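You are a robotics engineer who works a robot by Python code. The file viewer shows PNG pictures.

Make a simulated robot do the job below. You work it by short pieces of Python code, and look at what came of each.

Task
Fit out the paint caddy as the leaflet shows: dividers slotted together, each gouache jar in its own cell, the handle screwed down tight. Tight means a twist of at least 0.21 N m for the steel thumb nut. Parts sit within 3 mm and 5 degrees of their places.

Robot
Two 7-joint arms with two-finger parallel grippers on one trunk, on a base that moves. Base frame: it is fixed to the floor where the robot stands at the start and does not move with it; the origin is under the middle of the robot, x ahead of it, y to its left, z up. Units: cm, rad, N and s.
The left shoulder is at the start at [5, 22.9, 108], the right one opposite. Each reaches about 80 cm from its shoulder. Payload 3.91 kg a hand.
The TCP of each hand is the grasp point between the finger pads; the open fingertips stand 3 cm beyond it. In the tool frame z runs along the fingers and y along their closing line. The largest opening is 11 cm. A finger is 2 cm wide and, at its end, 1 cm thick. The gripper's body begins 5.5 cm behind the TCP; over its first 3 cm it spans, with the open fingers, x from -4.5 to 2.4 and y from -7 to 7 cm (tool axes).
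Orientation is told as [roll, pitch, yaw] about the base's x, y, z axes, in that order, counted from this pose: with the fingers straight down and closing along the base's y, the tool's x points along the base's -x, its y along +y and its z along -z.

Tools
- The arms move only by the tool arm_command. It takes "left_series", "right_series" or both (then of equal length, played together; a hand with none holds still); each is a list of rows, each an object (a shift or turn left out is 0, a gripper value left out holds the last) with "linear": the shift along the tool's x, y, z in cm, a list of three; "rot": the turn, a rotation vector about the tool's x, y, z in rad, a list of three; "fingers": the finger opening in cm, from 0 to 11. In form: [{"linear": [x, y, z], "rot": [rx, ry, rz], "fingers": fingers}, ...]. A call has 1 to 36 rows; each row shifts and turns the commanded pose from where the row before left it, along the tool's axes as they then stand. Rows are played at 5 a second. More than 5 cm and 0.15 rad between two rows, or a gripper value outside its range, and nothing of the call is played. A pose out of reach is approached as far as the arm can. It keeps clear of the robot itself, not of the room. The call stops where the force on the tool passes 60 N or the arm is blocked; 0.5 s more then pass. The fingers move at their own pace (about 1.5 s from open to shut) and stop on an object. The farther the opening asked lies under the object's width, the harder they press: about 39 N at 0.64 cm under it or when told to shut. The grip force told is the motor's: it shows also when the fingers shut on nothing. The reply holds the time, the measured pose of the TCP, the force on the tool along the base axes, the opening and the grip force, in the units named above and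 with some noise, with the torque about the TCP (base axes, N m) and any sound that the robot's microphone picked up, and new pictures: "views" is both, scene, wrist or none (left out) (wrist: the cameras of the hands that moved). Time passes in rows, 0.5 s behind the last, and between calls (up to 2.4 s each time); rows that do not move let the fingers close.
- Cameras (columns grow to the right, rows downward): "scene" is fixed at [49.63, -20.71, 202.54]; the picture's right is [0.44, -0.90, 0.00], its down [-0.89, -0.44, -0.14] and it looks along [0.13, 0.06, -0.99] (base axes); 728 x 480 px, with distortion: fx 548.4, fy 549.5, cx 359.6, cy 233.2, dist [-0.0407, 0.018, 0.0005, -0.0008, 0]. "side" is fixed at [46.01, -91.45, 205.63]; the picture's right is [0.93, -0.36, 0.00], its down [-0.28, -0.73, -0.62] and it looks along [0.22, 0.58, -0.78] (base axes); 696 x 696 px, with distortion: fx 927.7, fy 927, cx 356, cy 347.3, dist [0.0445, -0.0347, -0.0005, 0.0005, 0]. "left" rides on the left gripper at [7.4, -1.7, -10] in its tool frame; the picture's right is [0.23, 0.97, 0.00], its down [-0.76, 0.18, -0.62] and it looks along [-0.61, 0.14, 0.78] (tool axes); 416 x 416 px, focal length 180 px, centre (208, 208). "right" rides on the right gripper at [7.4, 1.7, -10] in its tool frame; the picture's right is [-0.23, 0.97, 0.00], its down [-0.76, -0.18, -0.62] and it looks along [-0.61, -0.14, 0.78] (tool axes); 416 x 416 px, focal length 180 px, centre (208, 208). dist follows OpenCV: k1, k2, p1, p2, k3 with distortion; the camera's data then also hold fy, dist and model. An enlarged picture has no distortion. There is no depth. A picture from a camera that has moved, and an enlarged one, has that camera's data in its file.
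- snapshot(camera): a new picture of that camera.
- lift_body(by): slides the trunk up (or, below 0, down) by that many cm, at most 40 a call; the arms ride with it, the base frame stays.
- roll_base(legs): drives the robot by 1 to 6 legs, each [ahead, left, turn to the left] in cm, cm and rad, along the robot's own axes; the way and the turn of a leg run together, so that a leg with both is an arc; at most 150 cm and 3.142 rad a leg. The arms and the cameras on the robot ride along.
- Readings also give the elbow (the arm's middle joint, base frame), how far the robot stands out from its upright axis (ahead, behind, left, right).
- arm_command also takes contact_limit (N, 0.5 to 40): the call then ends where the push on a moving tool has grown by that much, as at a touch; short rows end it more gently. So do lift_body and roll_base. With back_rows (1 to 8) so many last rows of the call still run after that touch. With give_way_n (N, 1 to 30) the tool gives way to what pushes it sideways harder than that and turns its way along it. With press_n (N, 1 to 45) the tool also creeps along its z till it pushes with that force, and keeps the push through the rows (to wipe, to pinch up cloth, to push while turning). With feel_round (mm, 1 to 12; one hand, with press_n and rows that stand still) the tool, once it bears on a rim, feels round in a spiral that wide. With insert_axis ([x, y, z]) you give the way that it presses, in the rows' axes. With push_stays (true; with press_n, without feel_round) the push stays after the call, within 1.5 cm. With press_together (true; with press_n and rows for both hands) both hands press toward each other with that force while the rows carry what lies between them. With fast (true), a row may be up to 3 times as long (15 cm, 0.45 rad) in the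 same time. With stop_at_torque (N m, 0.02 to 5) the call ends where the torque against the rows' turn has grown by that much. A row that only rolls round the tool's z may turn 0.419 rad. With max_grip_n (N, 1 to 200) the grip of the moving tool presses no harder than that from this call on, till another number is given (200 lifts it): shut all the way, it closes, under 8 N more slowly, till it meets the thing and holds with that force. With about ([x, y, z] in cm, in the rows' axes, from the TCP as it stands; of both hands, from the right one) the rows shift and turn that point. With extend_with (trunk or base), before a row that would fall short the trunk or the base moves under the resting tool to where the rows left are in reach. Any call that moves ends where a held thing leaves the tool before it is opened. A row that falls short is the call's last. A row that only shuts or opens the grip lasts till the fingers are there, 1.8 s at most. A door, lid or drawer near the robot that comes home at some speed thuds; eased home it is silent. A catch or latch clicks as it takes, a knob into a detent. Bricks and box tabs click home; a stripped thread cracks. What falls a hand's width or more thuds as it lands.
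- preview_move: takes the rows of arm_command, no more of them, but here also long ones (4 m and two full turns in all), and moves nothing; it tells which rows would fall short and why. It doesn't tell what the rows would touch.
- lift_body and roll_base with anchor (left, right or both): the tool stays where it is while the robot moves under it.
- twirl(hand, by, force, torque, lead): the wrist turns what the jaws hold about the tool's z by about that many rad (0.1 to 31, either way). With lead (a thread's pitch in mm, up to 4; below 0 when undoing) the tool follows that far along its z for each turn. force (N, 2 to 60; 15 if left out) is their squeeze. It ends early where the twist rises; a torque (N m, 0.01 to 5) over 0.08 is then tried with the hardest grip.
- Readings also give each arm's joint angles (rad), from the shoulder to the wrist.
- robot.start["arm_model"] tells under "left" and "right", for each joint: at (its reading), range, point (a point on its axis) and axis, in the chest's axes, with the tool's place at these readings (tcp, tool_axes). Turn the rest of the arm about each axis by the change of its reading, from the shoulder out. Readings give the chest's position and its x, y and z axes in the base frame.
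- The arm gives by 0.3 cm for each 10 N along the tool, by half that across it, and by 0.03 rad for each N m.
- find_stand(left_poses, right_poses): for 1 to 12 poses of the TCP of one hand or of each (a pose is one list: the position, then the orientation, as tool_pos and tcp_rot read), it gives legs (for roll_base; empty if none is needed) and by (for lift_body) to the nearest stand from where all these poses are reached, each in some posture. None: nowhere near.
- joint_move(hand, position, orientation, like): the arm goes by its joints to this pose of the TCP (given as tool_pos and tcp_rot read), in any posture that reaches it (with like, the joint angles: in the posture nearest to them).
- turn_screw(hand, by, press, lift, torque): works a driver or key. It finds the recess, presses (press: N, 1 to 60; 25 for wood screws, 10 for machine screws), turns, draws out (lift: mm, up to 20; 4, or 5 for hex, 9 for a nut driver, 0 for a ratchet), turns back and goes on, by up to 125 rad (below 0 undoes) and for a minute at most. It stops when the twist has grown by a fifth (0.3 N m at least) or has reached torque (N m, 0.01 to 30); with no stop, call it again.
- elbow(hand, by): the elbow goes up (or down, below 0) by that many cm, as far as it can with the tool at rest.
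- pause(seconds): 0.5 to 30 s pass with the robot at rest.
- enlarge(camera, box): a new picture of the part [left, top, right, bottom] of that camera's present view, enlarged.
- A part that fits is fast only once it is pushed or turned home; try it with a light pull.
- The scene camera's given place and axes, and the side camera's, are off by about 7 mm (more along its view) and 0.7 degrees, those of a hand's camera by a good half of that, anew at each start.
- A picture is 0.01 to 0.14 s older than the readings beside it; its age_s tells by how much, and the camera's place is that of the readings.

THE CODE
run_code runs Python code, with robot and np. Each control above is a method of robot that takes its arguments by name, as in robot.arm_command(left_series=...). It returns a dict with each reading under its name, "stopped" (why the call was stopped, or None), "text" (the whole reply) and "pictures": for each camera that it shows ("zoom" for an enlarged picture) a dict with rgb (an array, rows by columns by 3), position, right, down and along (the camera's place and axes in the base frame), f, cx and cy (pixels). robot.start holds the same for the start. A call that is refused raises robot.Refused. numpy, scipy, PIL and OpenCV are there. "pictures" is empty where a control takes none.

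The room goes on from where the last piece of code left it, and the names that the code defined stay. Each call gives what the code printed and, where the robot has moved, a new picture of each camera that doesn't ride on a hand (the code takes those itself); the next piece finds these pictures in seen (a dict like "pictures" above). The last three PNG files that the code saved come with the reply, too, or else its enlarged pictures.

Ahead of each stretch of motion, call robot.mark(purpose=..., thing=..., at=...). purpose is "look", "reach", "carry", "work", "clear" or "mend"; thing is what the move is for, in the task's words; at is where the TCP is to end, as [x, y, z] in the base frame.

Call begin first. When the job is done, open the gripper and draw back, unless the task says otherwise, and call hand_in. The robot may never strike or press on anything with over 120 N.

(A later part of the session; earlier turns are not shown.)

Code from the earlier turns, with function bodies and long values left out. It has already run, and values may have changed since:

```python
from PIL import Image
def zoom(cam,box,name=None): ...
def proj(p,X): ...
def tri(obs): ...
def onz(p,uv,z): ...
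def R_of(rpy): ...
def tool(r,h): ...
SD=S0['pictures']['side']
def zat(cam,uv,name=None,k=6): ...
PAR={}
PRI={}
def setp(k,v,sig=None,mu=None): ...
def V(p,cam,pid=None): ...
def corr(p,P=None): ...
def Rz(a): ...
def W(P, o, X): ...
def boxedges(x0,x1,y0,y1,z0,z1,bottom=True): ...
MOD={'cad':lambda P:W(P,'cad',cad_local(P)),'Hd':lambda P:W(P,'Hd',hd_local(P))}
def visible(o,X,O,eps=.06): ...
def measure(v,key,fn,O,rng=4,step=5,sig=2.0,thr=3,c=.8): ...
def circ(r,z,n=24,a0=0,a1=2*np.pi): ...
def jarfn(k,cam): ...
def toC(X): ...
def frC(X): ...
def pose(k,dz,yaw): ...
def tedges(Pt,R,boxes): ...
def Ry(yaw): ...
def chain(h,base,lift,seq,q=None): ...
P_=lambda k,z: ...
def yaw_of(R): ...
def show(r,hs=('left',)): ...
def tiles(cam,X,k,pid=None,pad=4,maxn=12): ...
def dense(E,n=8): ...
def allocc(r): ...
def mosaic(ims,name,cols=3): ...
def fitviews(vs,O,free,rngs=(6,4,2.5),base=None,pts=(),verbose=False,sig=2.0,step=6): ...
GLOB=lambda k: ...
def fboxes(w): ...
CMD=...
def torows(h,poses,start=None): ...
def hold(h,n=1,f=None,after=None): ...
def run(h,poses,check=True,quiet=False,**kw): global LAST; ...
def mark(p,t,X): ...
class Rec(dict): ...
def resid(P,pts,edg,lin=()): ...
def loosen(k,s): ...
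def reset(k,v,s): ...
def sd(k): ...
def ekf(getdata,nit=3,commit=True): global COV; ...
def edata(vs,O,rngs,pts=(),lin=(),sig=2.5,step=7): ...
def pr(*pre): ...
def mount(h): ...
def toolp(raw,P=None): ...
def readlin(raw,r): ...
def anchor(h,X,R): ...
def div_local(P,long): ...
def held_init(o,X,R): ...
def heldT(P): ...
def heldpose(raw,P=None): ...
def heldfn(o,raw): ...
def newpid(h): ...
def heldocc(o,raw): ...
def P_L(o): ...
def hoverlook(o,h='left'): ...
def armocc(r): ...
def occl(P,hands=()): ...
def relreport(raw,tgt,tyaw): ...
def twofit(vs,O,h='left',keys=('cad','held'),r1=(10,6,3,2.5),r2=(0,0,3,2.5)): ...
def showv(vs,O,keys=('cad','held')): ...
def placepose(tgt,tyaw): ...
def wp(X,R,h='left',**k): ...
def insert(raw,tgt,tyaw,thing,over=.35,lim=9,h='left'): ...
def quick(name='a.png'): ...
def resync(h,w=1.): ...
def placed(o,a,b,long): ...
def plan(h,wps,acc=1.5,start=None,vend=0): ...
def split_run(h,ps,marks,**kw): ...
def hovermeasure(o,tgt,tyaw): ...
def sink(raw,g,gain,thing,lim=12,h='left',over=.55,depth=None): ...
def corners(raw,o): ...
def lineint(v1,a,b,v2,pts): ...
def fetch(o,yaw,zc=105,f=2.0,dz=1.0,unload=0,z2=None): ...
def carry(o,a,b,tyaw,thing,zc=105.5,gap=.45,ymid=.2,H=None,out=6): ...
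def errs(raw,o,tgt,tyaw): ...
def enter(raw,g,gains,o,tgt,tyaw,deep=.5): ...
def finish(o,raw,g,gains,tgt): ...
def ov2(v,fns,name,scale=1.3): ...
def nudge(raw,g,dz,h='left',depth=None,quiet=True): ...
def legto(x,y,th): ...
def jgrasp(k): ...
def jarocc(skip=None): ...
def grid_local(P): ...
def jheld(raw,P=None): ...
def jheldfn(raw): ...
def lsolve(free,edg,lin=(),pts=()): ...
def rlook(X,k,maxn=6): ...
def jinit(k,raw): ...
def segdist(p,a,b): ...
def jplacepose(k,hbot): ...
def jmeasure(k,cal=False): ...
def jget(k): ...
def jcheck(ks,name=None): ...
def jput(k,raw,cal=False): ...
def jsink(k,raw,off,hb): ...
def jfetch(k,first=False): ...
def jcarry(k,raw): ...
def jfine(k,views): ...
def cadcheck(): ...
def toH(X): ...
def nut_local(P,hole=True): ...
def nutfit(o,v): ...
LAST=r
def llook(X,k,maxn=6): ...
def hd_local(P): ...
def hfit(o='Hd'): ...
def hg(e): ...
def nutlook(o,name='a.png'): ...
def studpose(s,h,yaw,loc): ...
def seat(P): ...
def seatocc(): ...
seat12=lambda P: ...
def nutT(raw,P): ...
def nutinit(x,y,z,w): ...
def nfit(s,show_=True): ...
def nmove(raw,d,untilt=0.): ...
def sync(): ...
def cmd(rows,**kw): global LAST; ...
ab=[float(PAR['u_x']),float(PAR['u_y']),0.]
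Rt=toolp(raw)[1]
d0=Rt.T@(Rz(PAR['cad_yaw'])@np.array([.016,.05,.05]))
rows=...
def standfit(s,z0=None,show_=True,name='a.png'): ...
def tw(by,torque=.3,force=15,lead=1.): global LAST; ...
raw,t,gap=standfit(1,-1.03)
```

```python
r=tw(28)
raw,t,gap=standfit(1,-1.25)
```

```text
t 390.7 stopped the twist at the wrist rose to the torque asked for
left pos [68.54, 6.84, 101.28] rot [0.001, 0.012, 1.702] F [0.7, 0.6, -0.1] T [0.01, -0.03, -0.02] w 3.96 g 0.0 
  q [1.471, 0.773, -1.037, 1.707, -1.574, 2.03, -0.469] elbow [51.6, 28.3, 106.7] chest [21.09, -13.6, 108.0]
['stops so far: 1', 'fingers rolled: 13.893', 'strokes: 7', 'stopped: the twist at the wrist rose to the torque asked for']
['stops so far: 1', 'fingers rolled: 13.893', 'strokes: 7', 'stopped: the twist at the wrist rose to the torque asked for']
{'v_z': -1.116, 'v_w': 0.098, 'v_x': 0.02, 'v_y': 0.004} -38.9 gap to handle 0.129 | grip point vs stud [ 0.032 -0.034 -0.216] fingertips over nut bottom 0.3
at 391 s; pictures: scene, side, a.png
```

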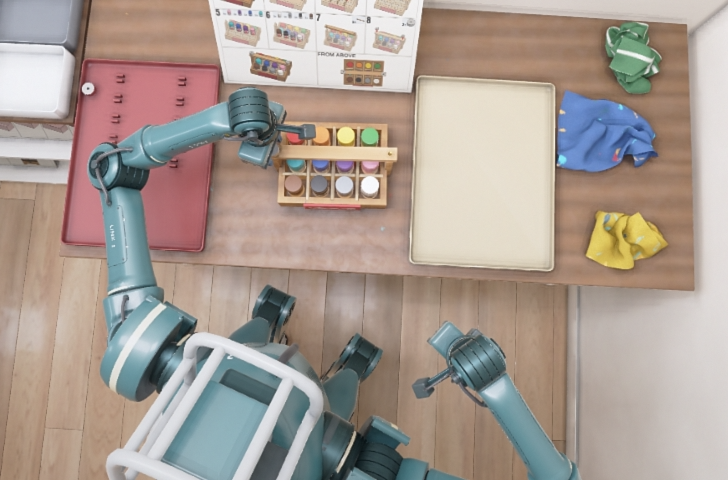

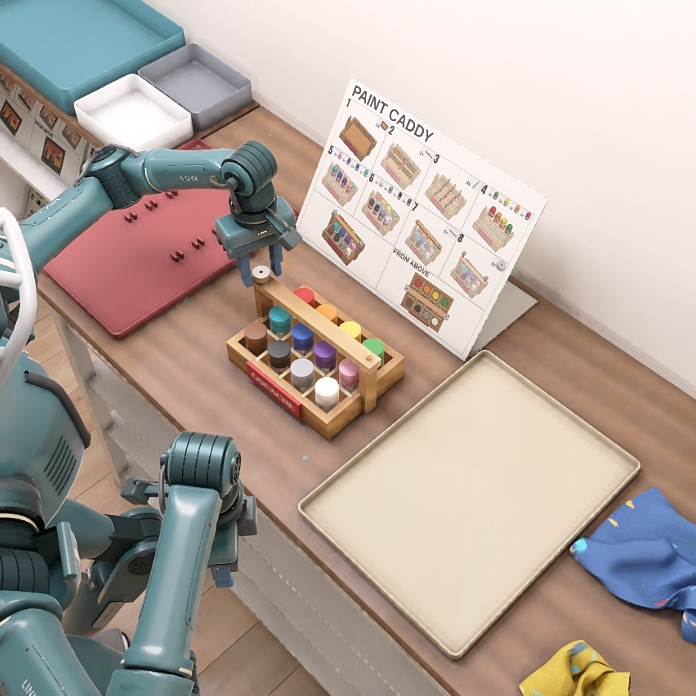

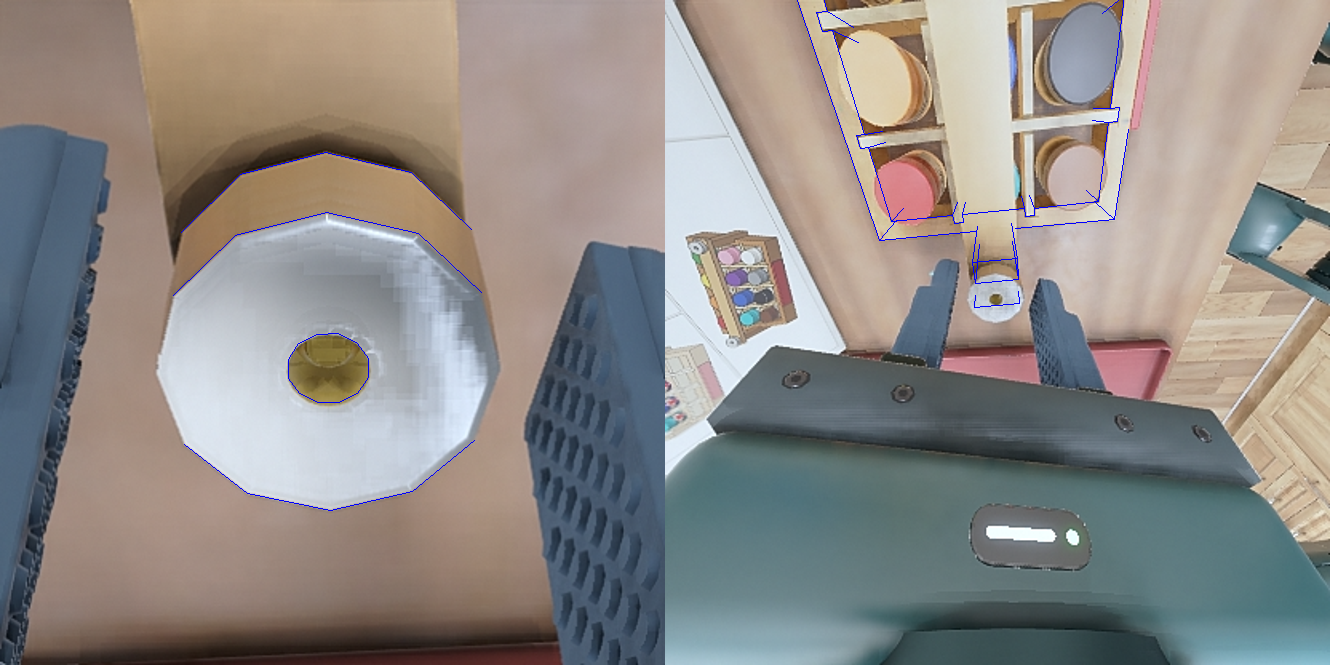

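```python
def sidefit(s,name='a.png'):
    S=frC([0,s*PAR['hole'],PAR['Hs']]);uv=proj(corr(SD),S-[0,0,.6]);zz=V(zoom('side',[int(uv[0]-20),int(uv[1]-20),int(uv[0]+20),int(uv[1]+20)]),'side')
    setp('w_z',PAR['v_z'],.3);setp('w_w',PAR['v_w'],.05);setp('w_x',0,.02);setp('w_y',0,.02)
    d=corr(SD)['position']-S;d[2]=0;d/=np.linalg.norm(d);m=(nut_local(PAR,False).mean(1)@Rz(PAR['w_w']).T)@d/1.35
    def f(P):
        L=nut_local(P,False);return np.concatenate([L[m<.2],L[m>.5]+[0,0,P['nb']-P['nh']],circ(P['nbr'],-.03,12)])@Rz(P['w_w']).T+S+[P['w_x'],P['w_y'],P['w_z']+P['nh']]
    for rng in(12,8,4):
        e=measure(zz,'w',f,[],rng=rng,thr=2,c=2,sig=2,step=5);rr=lsolve(lambda k:k.startswith('w_'),[e])
    print({k:round(float(PAR[k]),3) for k in PAR if k.startswith('w_')},rr.cost,'top over handle',PAR['Hs']+PAR['w_z']+PAR['nh']-(PAR['Hp']+PAR['S_z']+PAR['hh']))
    mosaic([ov2(zz,[f,seat12],None,1),Image.fromarray(zz['rgb'])],name)
sidefit(1)
print(LAST['text'])
```

```text
{'w_z': -1.128, 'w_w': 0.098, 'w_x': 0.003, 'w_y': -0.011} 18.901566334098433 top over handle 1.6991488833957025
time: 390.7
left_tool_pos: [68.54, 6.84, 101.28]
left_tcp_rot: [0.001, 0.012, 1.702]
left_force: [0.7, 0.6, -0.1]
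left_mean force: [-0.15, -0.23, 0.04]
left_torque: [0.01, -0.03, -0.02]
left_width: 3.96
left_grip_force: 0.0
left_joint angles: [1.471, 0.773, -1.037, 1.707, -1.574, 2.03, -0.469]
left_elbow: [51.6, 28.3, 106.7]
right_tool_pos: [49.65, -40.18, 106.02]
right_tcp_rot: [-0.005, 0.002, -0.296]
right_force: [1.3, 0.2, 0.3]
right_mean force: [-0.17, -0.32, 0.19]
right_torque: [-0.01, -0.01, 0.02]
right_width: 4.55
right_grip_force: 0.0
right_joint angles: [2.368, 1.141, -1.792, 2.236, -0.997, 1.773, -1.785]
right_elbow: [33.98, -64.63, 118.51]
trunk travel left (down, up): [-30.0, 20.3]
robot x, y, heading: [20.99, -13.67, -0.053]
stands out: [52.3, 29.5, 50.6, 56.6]
chest position: [21.09, -13.6, 108.0]
chest axes: [[0.9985, -0.0545, 0.0], [0.0545, 0.9985, 0.0], [0.0, 0.0, 1.0]]
stops so far: 1
fingers rolled: 13.893
strokes: 7
stopped: the twist at the wrist rose to the torque asked for
at 391 s; pictures: a.png
```

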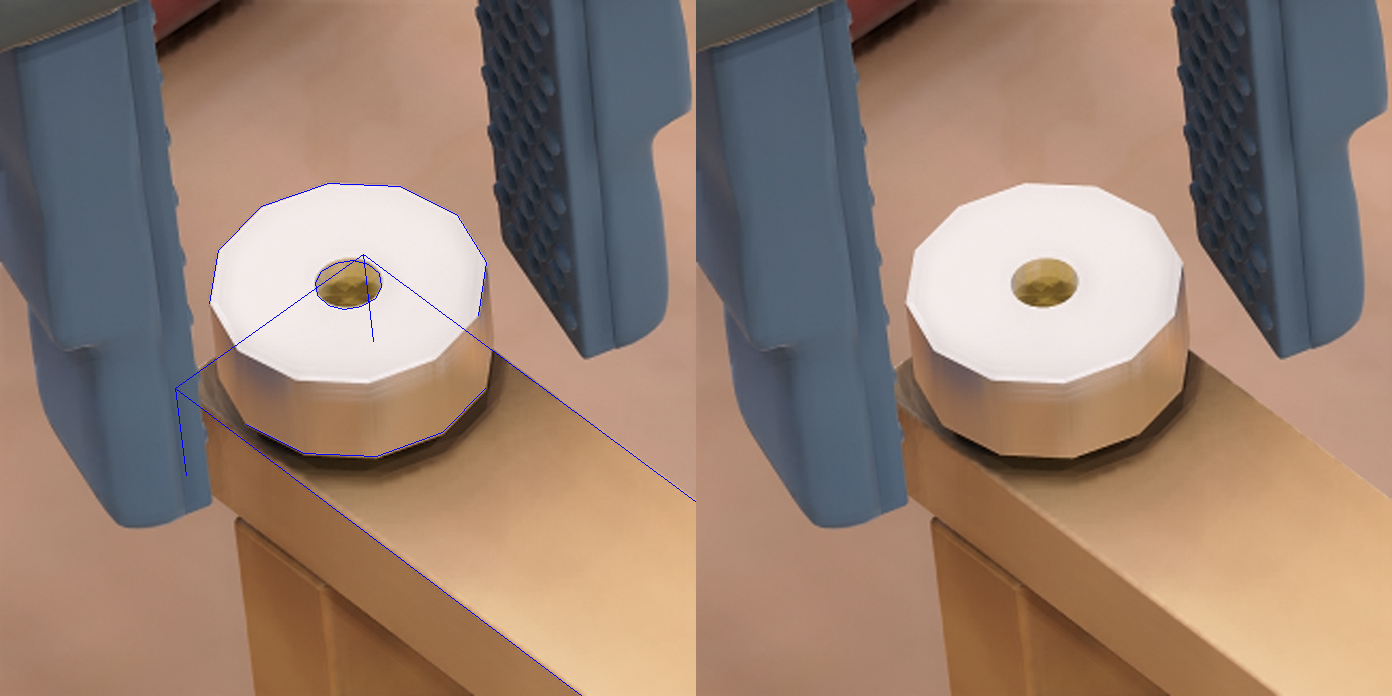

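```python
a=V(zoom('scene',[0,10,180,129]),'scene');s_=V(zoom('side',[110,40,270,200]),'side')
hov=W(PAR,'N1',[0,0,3.45]);Rg=R_of([0,0,1.77])
body=np.array(boxedges(-4.5,2.4,-7,7,-8.5,-5.5,True),float)@Rg.T+hov
mosaic([ov2(a,[body],None,1),ov2(s_,[body],None,1)],'a.png')
```

```text
at 391 s; pictures: a.png
```

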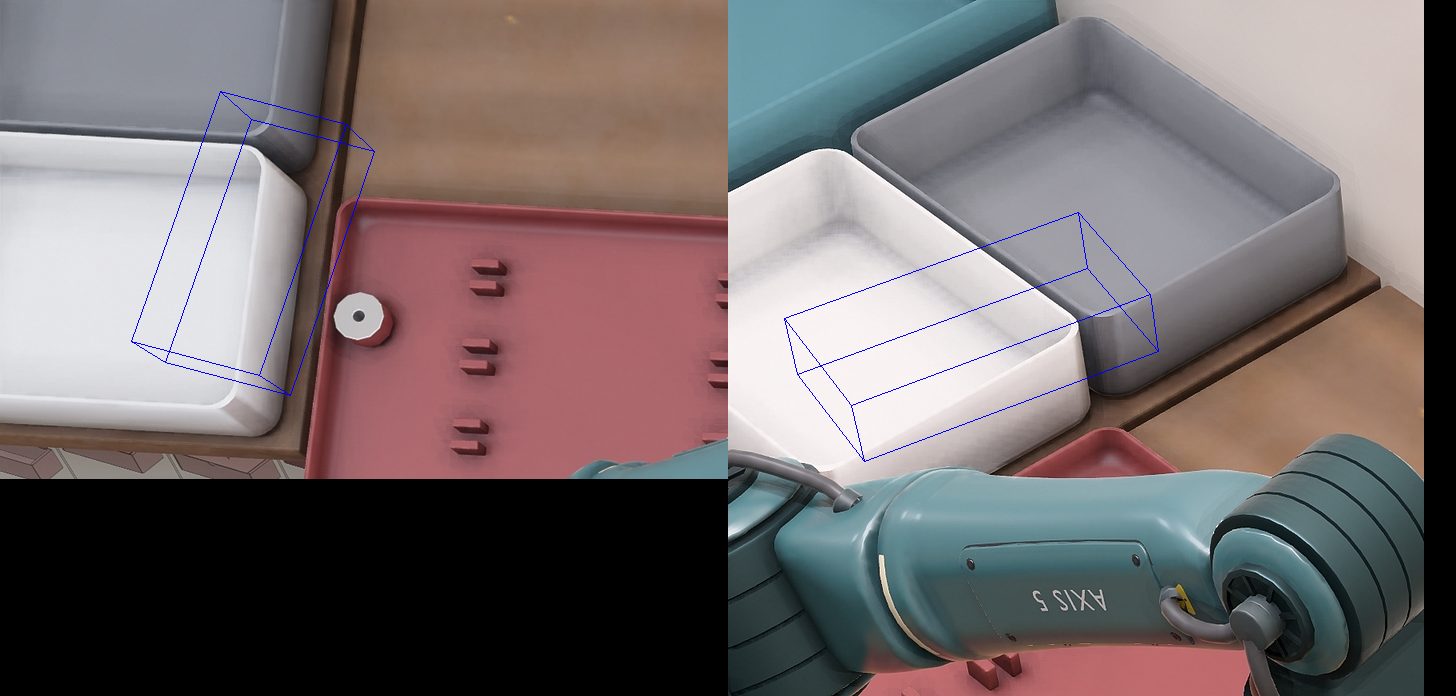

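```python
X,er=tri([(corr(a),np.array([258.,150.])),(corr(s_),np.array([1077.-728,322.]))]);print('white bin rim corner',toC(X),er)
X,er=tri([(corr(a),np.array([268.,124.])),(corr(s_),np.array([1102.-728,316.]))]);print('grey bin rim corner',toC(X),er)
print('N1',toC(W(PAR,'N1',[0,0,0])),'body bottom',toC(hov)[2]+5.5)
```

```text
white bin rim corner [24.653 59.841  5.386] [0.0002019754092951113, 0.0002019754092739782]
grey bin rim corner [26.176 59.692  5.037] [0.18095809785059866, 0.18095809785060984]
N1 [16.595 55.313  0.363] body bottom 9.312524817780002
at 391 s; pictures: none, as the robot has not moved
```

```python
CMD['left']['f']=3.96;CMD['left']['yaw']=1.70
anchor('left',*toolp(raw));c=CMD['left']
yN1=PAR['N1_yaw']+3*np.pi/6;Xh=W(PAR,'N1',[0,0,3.4+3.2]);up=c['X']+[0,0,3.8]
mid=up+(Xh-up)*.35;mid[2]=up[2]-.8
ps=plan('left',[dict(X=up,r=1.6,v=2.2,f=4.4),dict(X=mid,yaw=(c['yaw']+yN1)/2,tilt=(0,0),r=8),dict(X=Xh+[0,0,2.5],yaw=yN1,r=2.5),dict(X=Xh,v=2)])
print(np.array([list(toC(p['X']))+[p['yaw'],p['f']] for p in ps]))
mark('reach','second thumb nut',W(PAR,'N1',[0,0,3.42]))
r=run('left',ps+hold('left',1,after=ps[-1]))
raw=nutlook('N1')
```

```text
anchor by [ 0.138  0.042 -1.217] [-0.005 -0.009 -1.879]
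[[ 0.044 11.614 17.105  1.702  4.4  ]
 [ 0.104 11.772 19.224  1.702  4.4  ]
 [ 1.204 14.677 19.8    1.709  4.4  ]
 [ 2.661 18.524 19.599  1.717  4.4  ]
 [ 3.906 21.813 19.374  1.724  4.4  ]
 [ 5.132 25.048 18.962  1.731  4.4  ]
 [ 6.347 28.255 18.352  1.736  4.4  ]
 [ 7.547 31.425 17.547  1.741  4.4  ]
 [ 8.736 34.565 16.546  1.745  4.4  ]
 [10.138 38.265 15.283  1.749  4.4  ]
 [11.575 42.059 13.988  1.754  4.4  ]
 [13.012 45.853 12.692  1.758  4.4  ]
 [14.444 49.633 11.402  1.763  4.4  ]
 [15.654 52.829 10.311  1.767  4.4  ]
 [16.463 54.965  9.124  1.769  4.4  ]
 [16.595 55.313  7.6    1.77   4.4  ]
 [16.595 55.313  6.963  1.77   4.4  ]]
t 394.4 stopped None
left pos [65.16, 53.74, 91.71] rot [-0.005, -0.001, 1.774] F [-0.2, -0.7, 0.3] T [0.0, 0.01, 0.0] w 4.38 g 0.0 
  q [1.677, 1.272, -1.614, 0.712, -1.593, 1.63, -1.876] elbow [39.81, 37.13, 109.23] chest [21.04, -13.63, 107.87]
["left joints allow a turn about the tool's z of: [1.047, -4.887]", 'stops so far: 1']
  rows 18 off cmd [ 0.105  0.239 -0.262] [ 0.002 -0.005  0.004] None
{'N1_x': 64.966, 'N1_y': 53.546, 'N1_yaw': 0.208, 'nh': 1.584, 'nr': 1.351, 'nb': 0.503} 4.022383289453712 top in tool [0.146 0.11  4.772] tool [65.023 53.705 91.727] dyaw 0.006738594942000298
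at 394 s; pictures: scene, side, a.png
```

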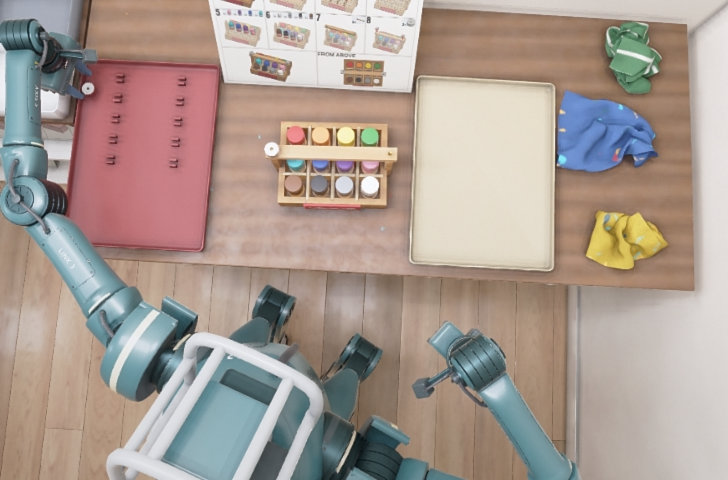

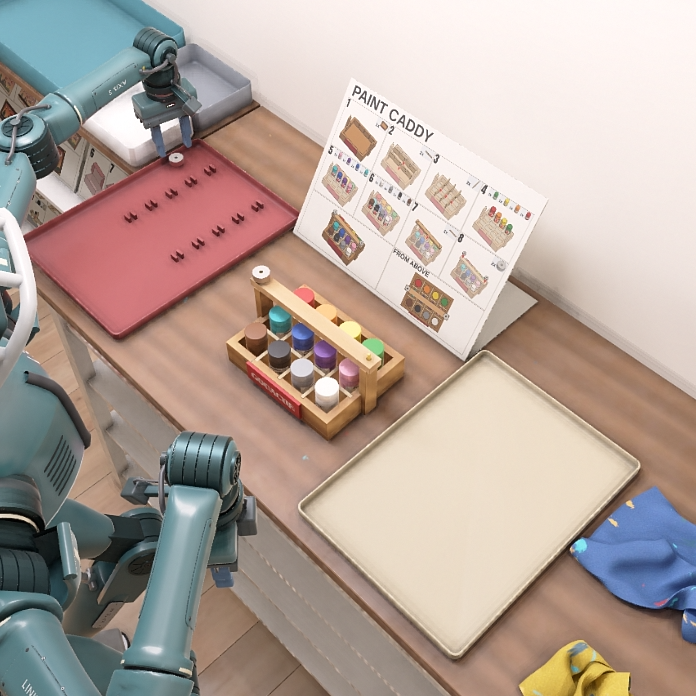

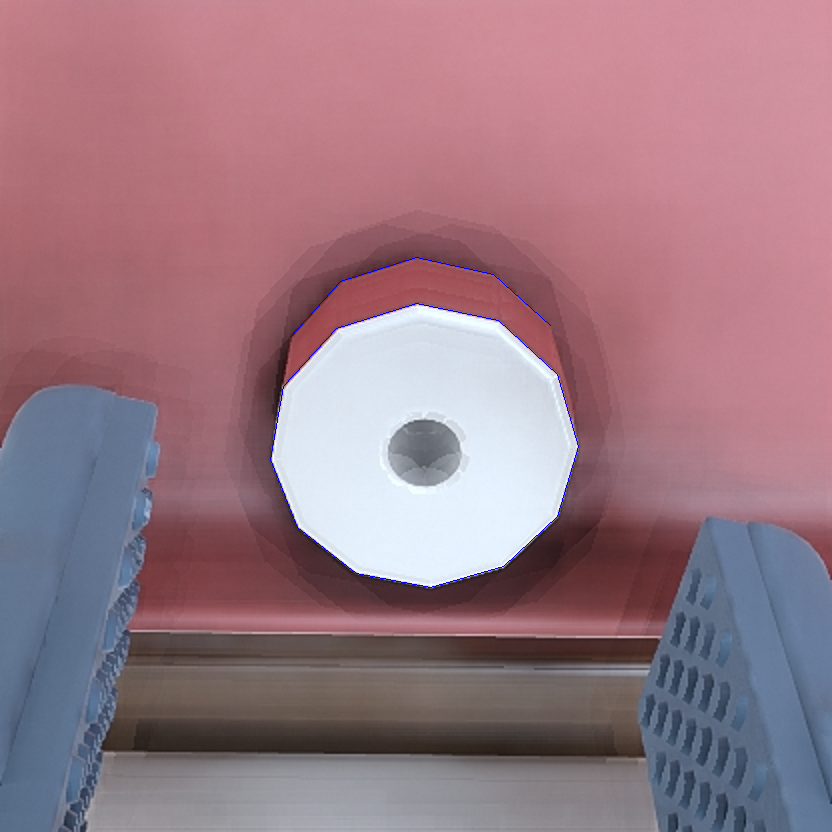

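```python
q=corr(raw);vz=V(zat('left',proj(q,W(PAR,'N1',[0,0,1.0])),k=5),'left',raw['pid']);qq=corr(vz);Rg=toolp(raw)[1];N=W(PAR,'N1',[0,0,0])
for uv,h in[((640,635),1.6),((640,600),1.6),((640,600),1.8),((640,530),.5),((640,520),.1),((160,632),1.6),((160,600),1.6),((160,520),.1)]:
    print(uv,h,Rg.T@(onz(qq,np.array(uv)/2,PAR['ztray']+h)-N))
print({k:round(float(v),3) for k,v in PAR.items() if k.lower().startswith(('t','pt'))})
```

```text
(640, 635) 1.6 [-1.498  2.592 -1.612]
(640, 600) 1.6 [-1.119  2.475 -1.611]
(640, 600) 1.8 [-1.009  2.419 -1.811]
(640, 530) 0.5 [-0.946  2.543 -0.511]
(640, 520) 0.1 [-1.036  2.616 -0.112]
(160, 632) 1.6 [-2.484 -1.994 -1.591]
(160, 600) 1.6 [-2.125 -2.043 -1.59 ]
(160, 520) 0.1 [-2.108 -2.198 -0.09 ]
{'t': 1.305, 'teal_x': 74.343, 'teal_y': -31.628, 'teal_yaw': 0.0}
at 394 s; pictures: 1102_zoom.png
```

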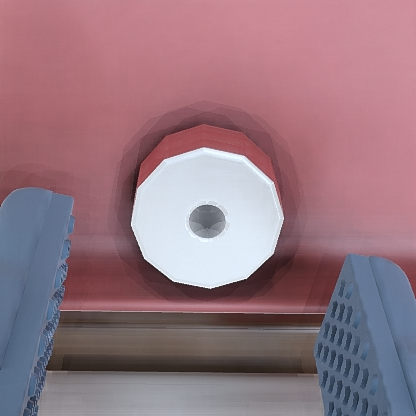

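```python
X,R=toolp(raw);anchor('left',X,R);c=CMD['left']
G=W(PAR,'N1',[0,0,3.45]);G[:2]=X[:2]+(G[:2]-X[:2])*.85;print(G-X)
ps=plan('left',[dict(X=G+[0,0,2.0],yaw=1.94,tilt=(0,0),v=3,r=.3,f=4.0),dict(X=G,v=.8)],acc=1.5)
print(np.array([list(p['X']-G)+[p['yaw'],p['f']] for p in ps]))
r=run('left',ps+hold('left',1,after=ps[-1]),contact_limit=3)
raw=nutlook('N1')
```

```text
anchor by [-0.032  0.205 -0.244] [ 0.001 -0.004  0.002]
[-0.049 -0.136 -2.906]
[[0.04  0.112 2.747 1.801 4.   ]
 [0.02  0.056 2.371 1.871 4.   ]
 [0.004 0.01  2.068 1.927 4.   ]
 [0.    0.    1.347 1.94  4.   ]
 [0.    0.    0.573 1.94  4.   ]
 [0.    0.    0.    1.94  4.   ]]
t 396.4 stopped None
left pos [64.97, 53.4, 89.06] rot [0.003, 0.001, 1.937] F [0.7, -0.2, -0.4] T [0.03, -0.05, 0.01] w 3.94 g 0.0 
  q [1.6, 1.286, -1.614, 0.74, -1.553, 1.571, -1.695] elbow [39.18, 37.59, 108.4] chest [21.04, -13.64, 107.87]
["left joints allow a turn about the tool's z of: [1.222, -4.538]", 'stops so far: 1']
  rows 7 off cmd [-0.004 -0.17   0.238] [-0.002  0.002 -0.003] None
{'N1_x': 64.994, 'N1_y': 53.553, 'N1_yaw': 0.201, 'nh': 1.587, 'nr': 1.356, 'nb': 0.491} 2.0330885550584075 top in tool [-0.096 -0.143  2.1  ] tool [64.901 53.418 89.059] dyaw -0.16533475922586843
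at 396 s; pictures: scene, side, a.png
```

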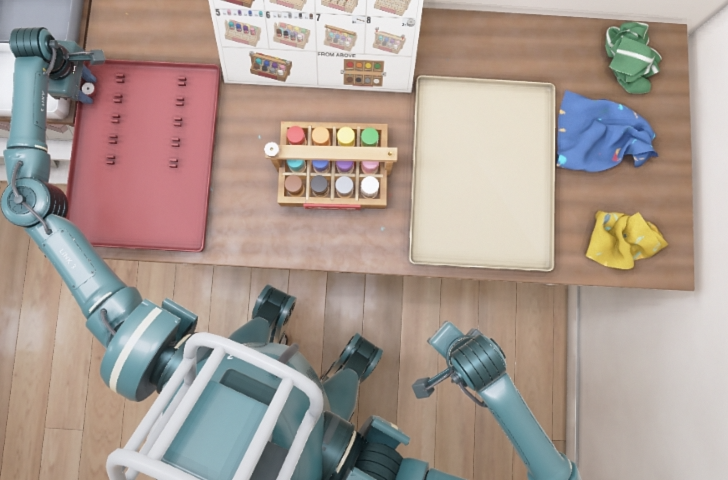

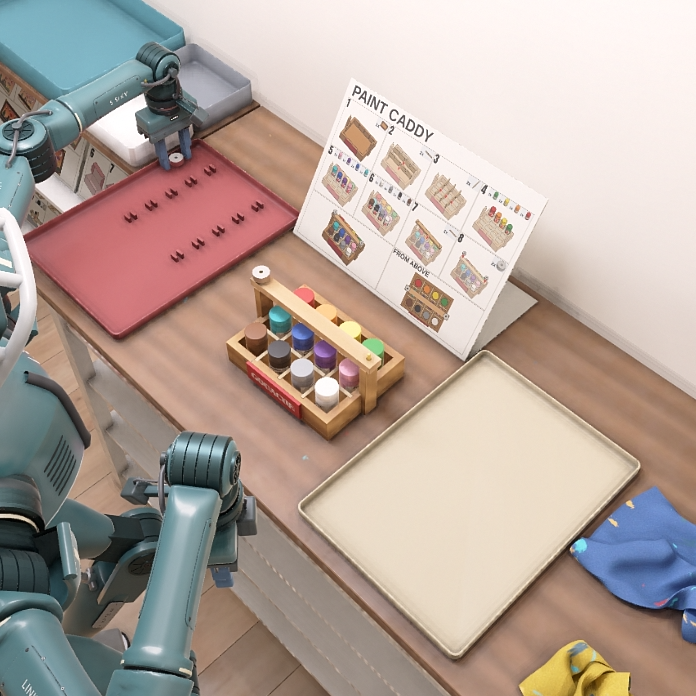

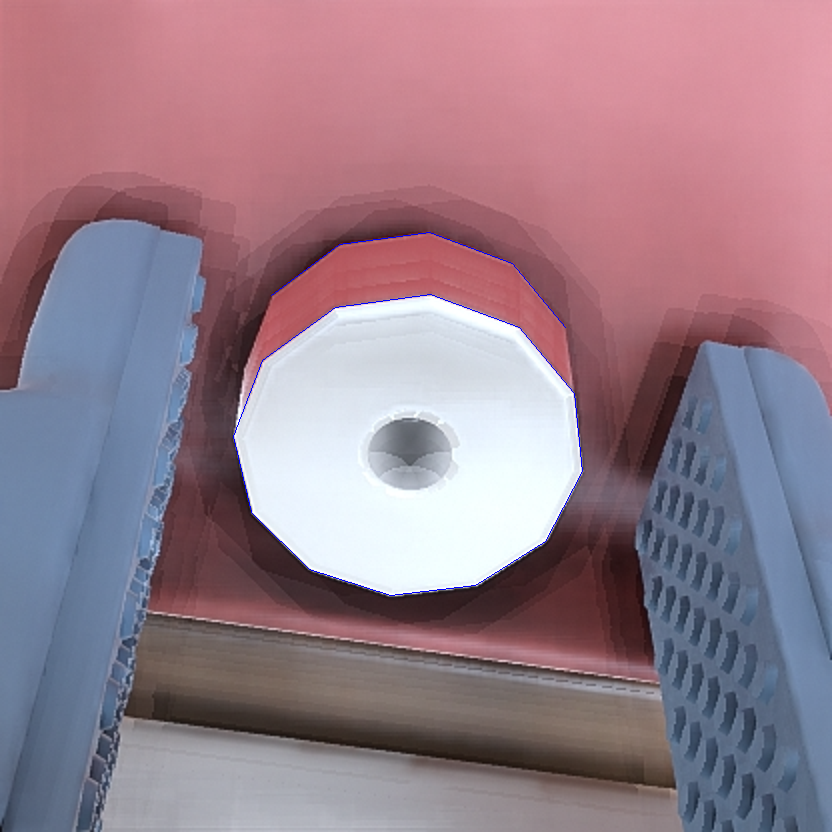

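```python
X,R=toolp(raw);anchor('left',X,R);c=CMD['left']
p=dict(c,X=X+R@[-.06,-.10,.2])
r=run('left',[p]+hold('left',2,f=0,after=p),max_grip_n=30)
PAR['N1_yaw']+=0;raw=nutlook('N1')
```

```text
anchor by [-0.073 -0.152  0.237] [-0.003  0.003 -0.003]
t 397.4 stopped None
left pos [64.9, 53.48, 88.82] rot [0.003, 0.001, 1.937] F [-0.3, 0.1, -0.4] T [0.01, -0.04, -0.01] w 2.68 g 26.7 
  q [1.597, 1.279, -1.614, 0.728, -1.55, 1.567, -1.702] elbow [39.81, 37.28, 108.06] chest [21.03, -13.64, 107.87]
["left joints allow a turn about the tool's z of: [1.222, -4.712]", 'stops so far: 1']
  rows 3 off cmd [-0.072 -0.029 -0.039] [ 0.001 -0.    -0.   ] None
{'N1_x': 64.888, 'N1_y': 53.46, 'N1_yaw': 0.205, 'nh': 1.58, 'nr': 1.348, 'nb': 0.49} 4.894287670044969 top in tool [0.005 0.015 1.871] tool [64.905 53.474 88.823] dyaw -0.15957230805608885
at 397 s; pictures: scene, side, a.png
```

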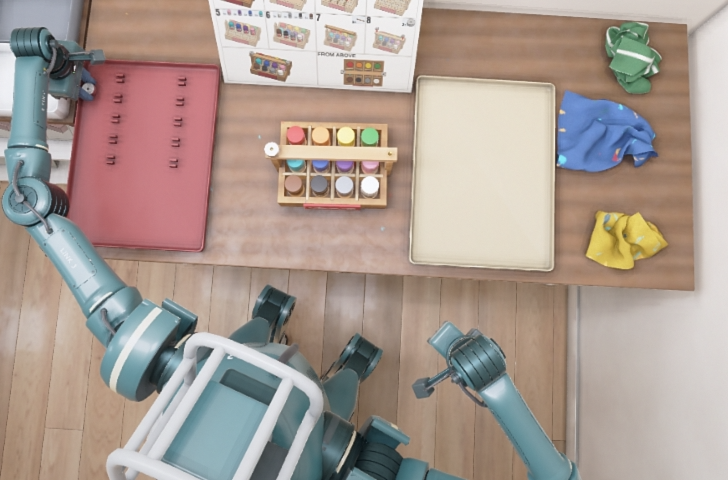

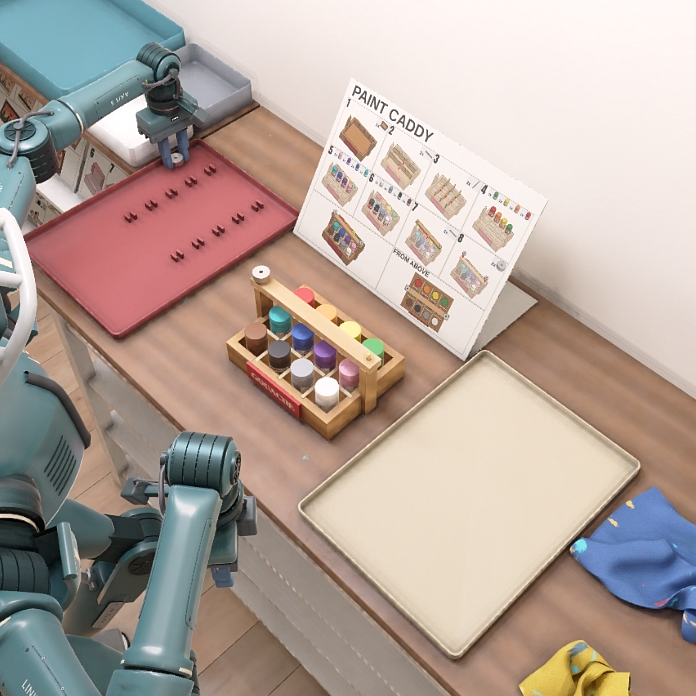

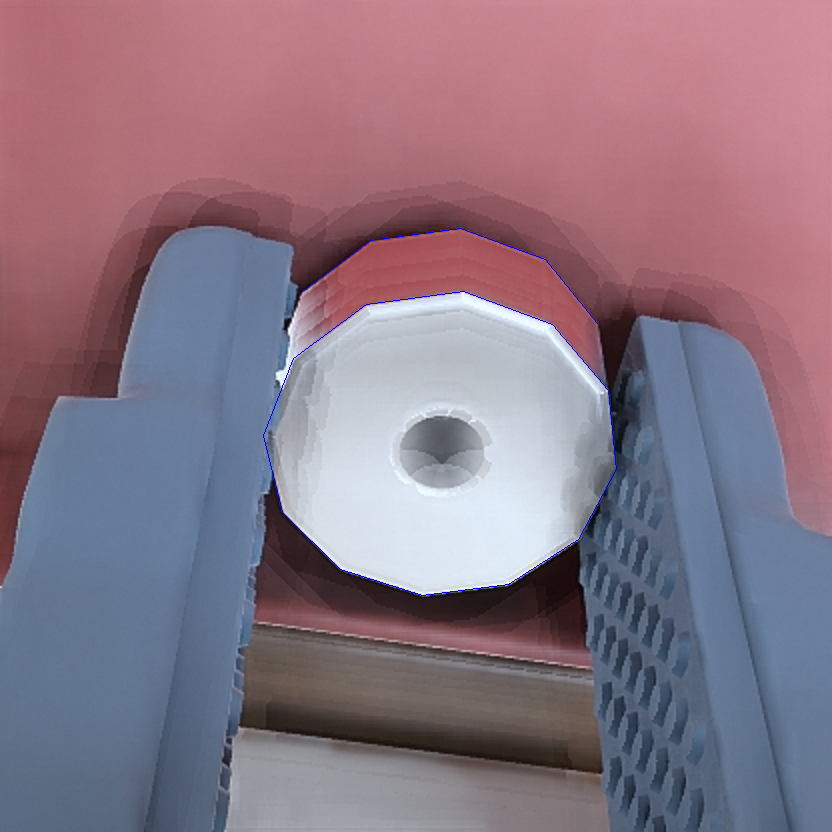

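```python
loc=np.array([.005,.015,1.87+1.58]);yS=PAR['cad_yaw']+np.pi
Xs,Rs=studpose(-1,.65,yS,loc);print(Xs)
anchor('left',*toolp(raw));c=CMD['left']
up=c['X']+[0,0,5.0];pre=Xs+[0,0,2.2];far=frC([4.5,20,20.7])
ps=plan('left',[dict(X=up,r=2.5,v=2.5,yaw=c['yaw']),dict(X=far,yaw=2.75,tilt=(0,0),r=8),dict(X=pre,yaw=yS,r=2.0,v=4.2),dict(X=Xs,v=1.2)])
print(np.array([list(toC(p['X']))+[p['yaw']] for p in ps]))
mark('carry','second thumb nut',Xs-[0,0,.8])
r=run('left',ps+hold('left',1,after=ps[-1]))
nutinit(.005,.015,1.87,.16)
raw,b,ax=nfit(-1)
```

```text
[ 78.402 -14.142 103.086]
  anchor by [-0.067 -0.035 -0.036] [ 0.    -0.    -0.002]
[[ 16.448  55.353   4.76    1.935]
 [ 16.432  55.305   7.004   1.936]
 [ 15.818  53.489   9.419   1.978]
 [ 14.615  49.928  10.637   2.06 ]
 [ 13.314  46.079  11.932   2.149]
 [ 12.013  42.23   13.226   2.238]
 [ 10.712  38.381  14.52    2.326]
 [  9.411  34.532  15.814   2.415]
 [  8.11   30.683  17.108   2.504]
 [  6.907  27.121  18.306   2.586]
 [  5.902  23.915  19.242   2.661]
 [  5.018  20.614  19.938   2.741]
 [  4.261  17.239  20.387   2.825]
 [  3.635  13.813  20.587   2.913]
 [  3.102  10.195  20.569   3.007]
 [  2.528   6.165  20.515   3.113]
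 [  1.954   2.136  20.461   3.219]
 [  1.379  -1.893  20.407   3.325]
 [  0.813  -5.864  20.354   3.429]
 [  0.357  -9.067  20.311   3.513]
 [  0.049 -11.23   19.932   3.57 ]
 [ -0.005 -11.605  18.716   3.58 ]
 [ -0.005 -11.605  18.077   3.58 ]]
t 402.4 stopped None
left pos [78.84, -14.1, 103.11] rot [0.0, -0.003, -2.7] F [-0.2, -0.9, -1.0] T [0.02, 0.01, -0.03] w 2.68 g 26.9 
  q [1.855, 0.016, -1.639, 0.756, -1.325, 1.737, 1.246] elbow [56.81, 5.87, 116.78] chest [21.03, -13.75, 108.18]
["left joints allow a turn about the tool's z of: [4.189, -1.745]", 'stops so far: 1']
  rows 24 off cmd [0.438 0.042 0.024] [-0.001  0.003  0.004] None
{'u_x': 0.011, 'u_y': 0.015, 'u_z': 1.88, 'u_r': -0.002, 'u_p': 0.0, 'u_w': 0.156} 26.0
nut bottom vs stud tip [ 0.344 -0.144  0.537] nut axis [0.005 0.002 1.   ] | tool axis [ 0.005 -0.     1.   ] TCP vs stud [ 0.351 -0.127  3.997]
at 402 s; pictures: scene, side, a.png
```

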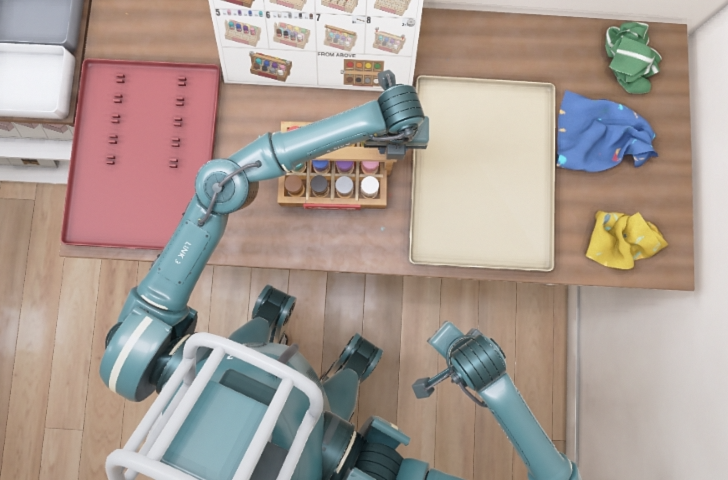

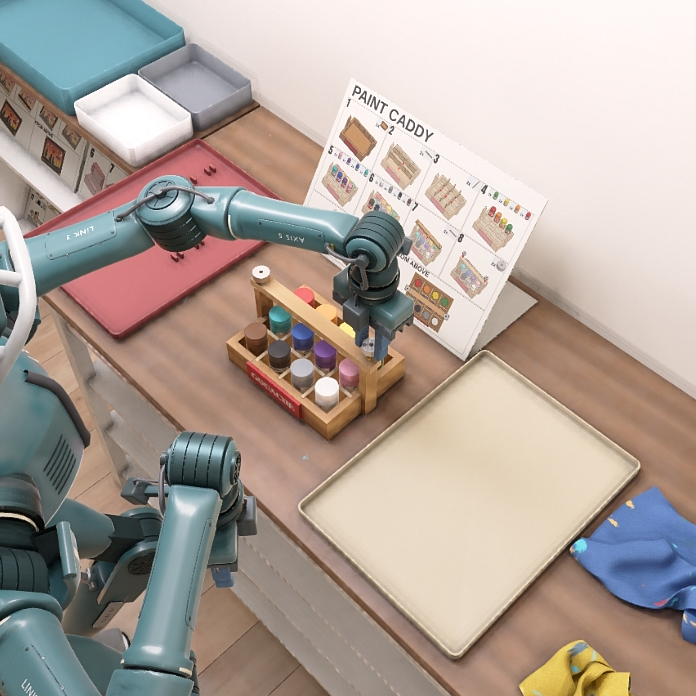

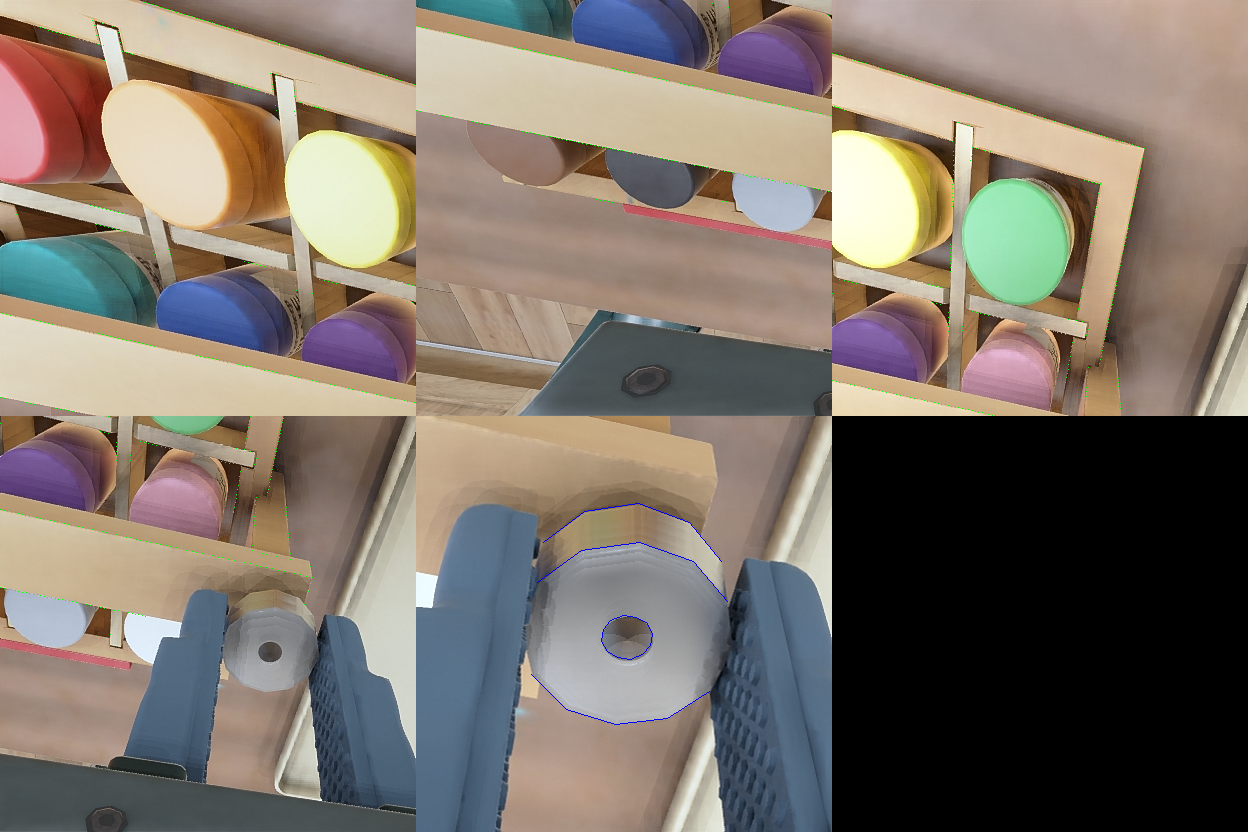

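```python
p=nmove(raw,[-b[0]*.8,-b[1]*.85,-.17],.5)
r=run('left',[p]+hold('left',1,after=p))
raw,b,ax=nfit(-1,False)
```

```text
anchor by [ 0.383  0.023 -0.103] [-0.002  0.005  0.004]
t 402.9 stopped None
left pos [78.37, -14.21, 103.06] rot [0.002, 0.006, -2.7] F [-0.5, 0.4, -0.9] T [-0.01, 0.0, -0.04] w 2.68 g 26.5 
  q [1.857, 0.031, -1.641, 0.799, -1.328, 1.726, 1.272] elbow [57.23, 6.42, 116.88] chest [21.02, -13.74, 108.18]
["left joints allow a turn about the tool's z of: [4.189, -1.745]", 'stops so far: 1']
  rows 2 off cmd [-0.105 -0.081  0.247] [ 0.002 -0.009 -0.   ] None
{'u_x': 0.013, 'u_y': 0.014, 'u_z': 1.879, 'u_r': -0.002, 'u_p': 0.001, 'u_w': 0.157} 32.5
nut bottom vs stud tip [ 0.068 -0.029  0.462] nut axis [-0.004  0.004  1.   ] | tool axis [-0.003  0.002  1.   ] TCP vs stud [ 0.043 -0.005  3.921]
at 403 s; pictures: scene, side, 1129_zoom.png, 1130_zoom.png, 1131_zoom.png
```

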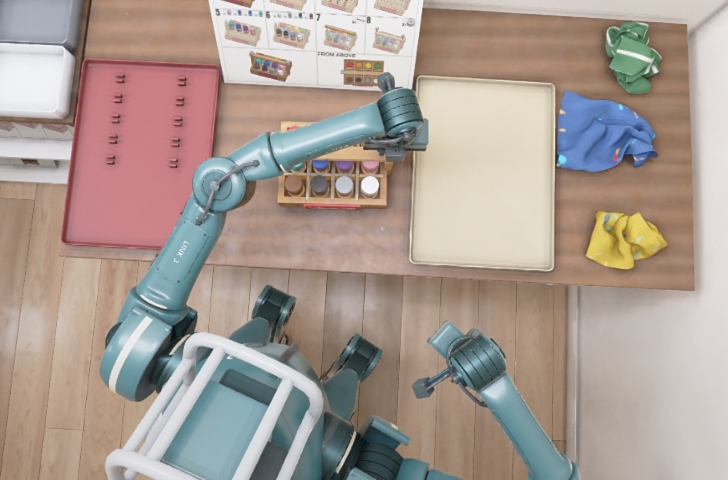

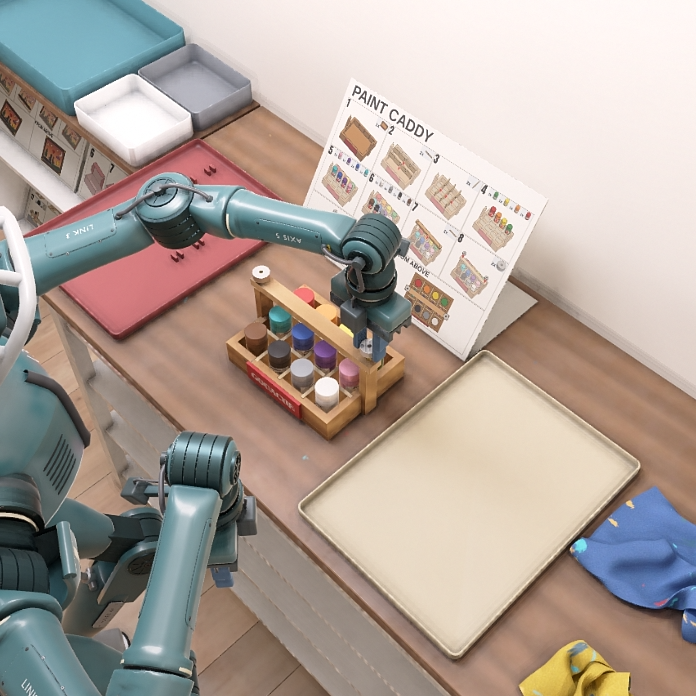

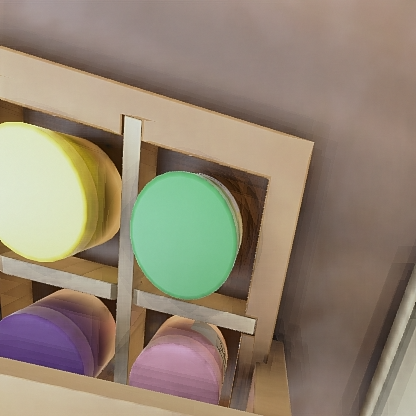

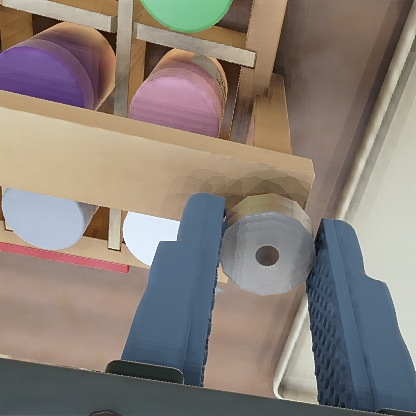

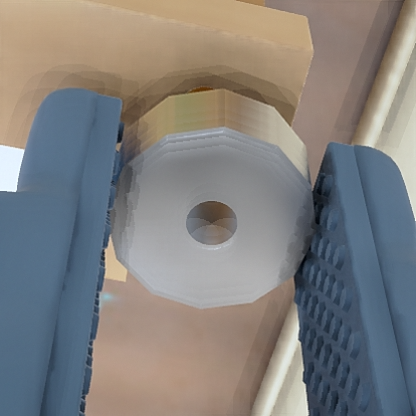

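```python
p=nmove(raw,[-.04,.01,-.15]);ps=[p]+[dict(p,X=p['X']-[0,0,d]) for d in(.17,.33,.48,.62,.76,.9,1.02,1.14)]
r=run('left',ps+hold('left',1,after=ps[-1]),contact_limit=3)
raw,b,ax=nfit(-1)
```

```text
anchor by [-0.021 -0.011  0.094] [ 0.    -0.006  0.   ]
t 405.1 stopped stopped in row 8 (left hand): the force on the tool changed by as much as was asked; the commanded pose now lies on the row's line, as far along as the tool got
left pos [78.43, -14.07, 101.77] rot [0.0, 0.006, -2.7] F [0.2, 0.9, 0.7] T [0.0, 0.04, 0.01] w 2.68 g 26.4 
  q [1.84, 0.045, -1.646, 0.827, -1.335, 1.707, 1.285] elbow [57.11, 6.72, 116.15] chest [21.03, -13.75, 108.18]
["left joints allow a turn about the tool's z of: [4.189, -1.745]", 'stops so far: 1', "stopped in row 8 (left hand): the force on the tool changed by as much as was asked; the commanded pose now lies on the row's line, as far along as the tool got"]
  rows 10 off cmd [0.017 0.077 0.153] [ 0.003 -0.002 -0.001] stopped in row 8 (left hand): the force on the tool changed by as much as was asked; the commanded pose now lies on the row's line, as far along as the tool got
{'u_x': 0.015, 'u_y': 0.014, 'u_z': 1.88, 'u_r': -0.003, 'u_p': -0.0, 'u_w': 0.154} 31.7
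nut bottom vs stud tip [ 0.059  0.015 -0.751] nut axis [-0.003  0.002  1.   ] | tool axis [-0.003 -0.001  1.   ] TCP vs stud [0.032 0.029 2.709]
at 405 s; pictures: scene, side, a.png
```

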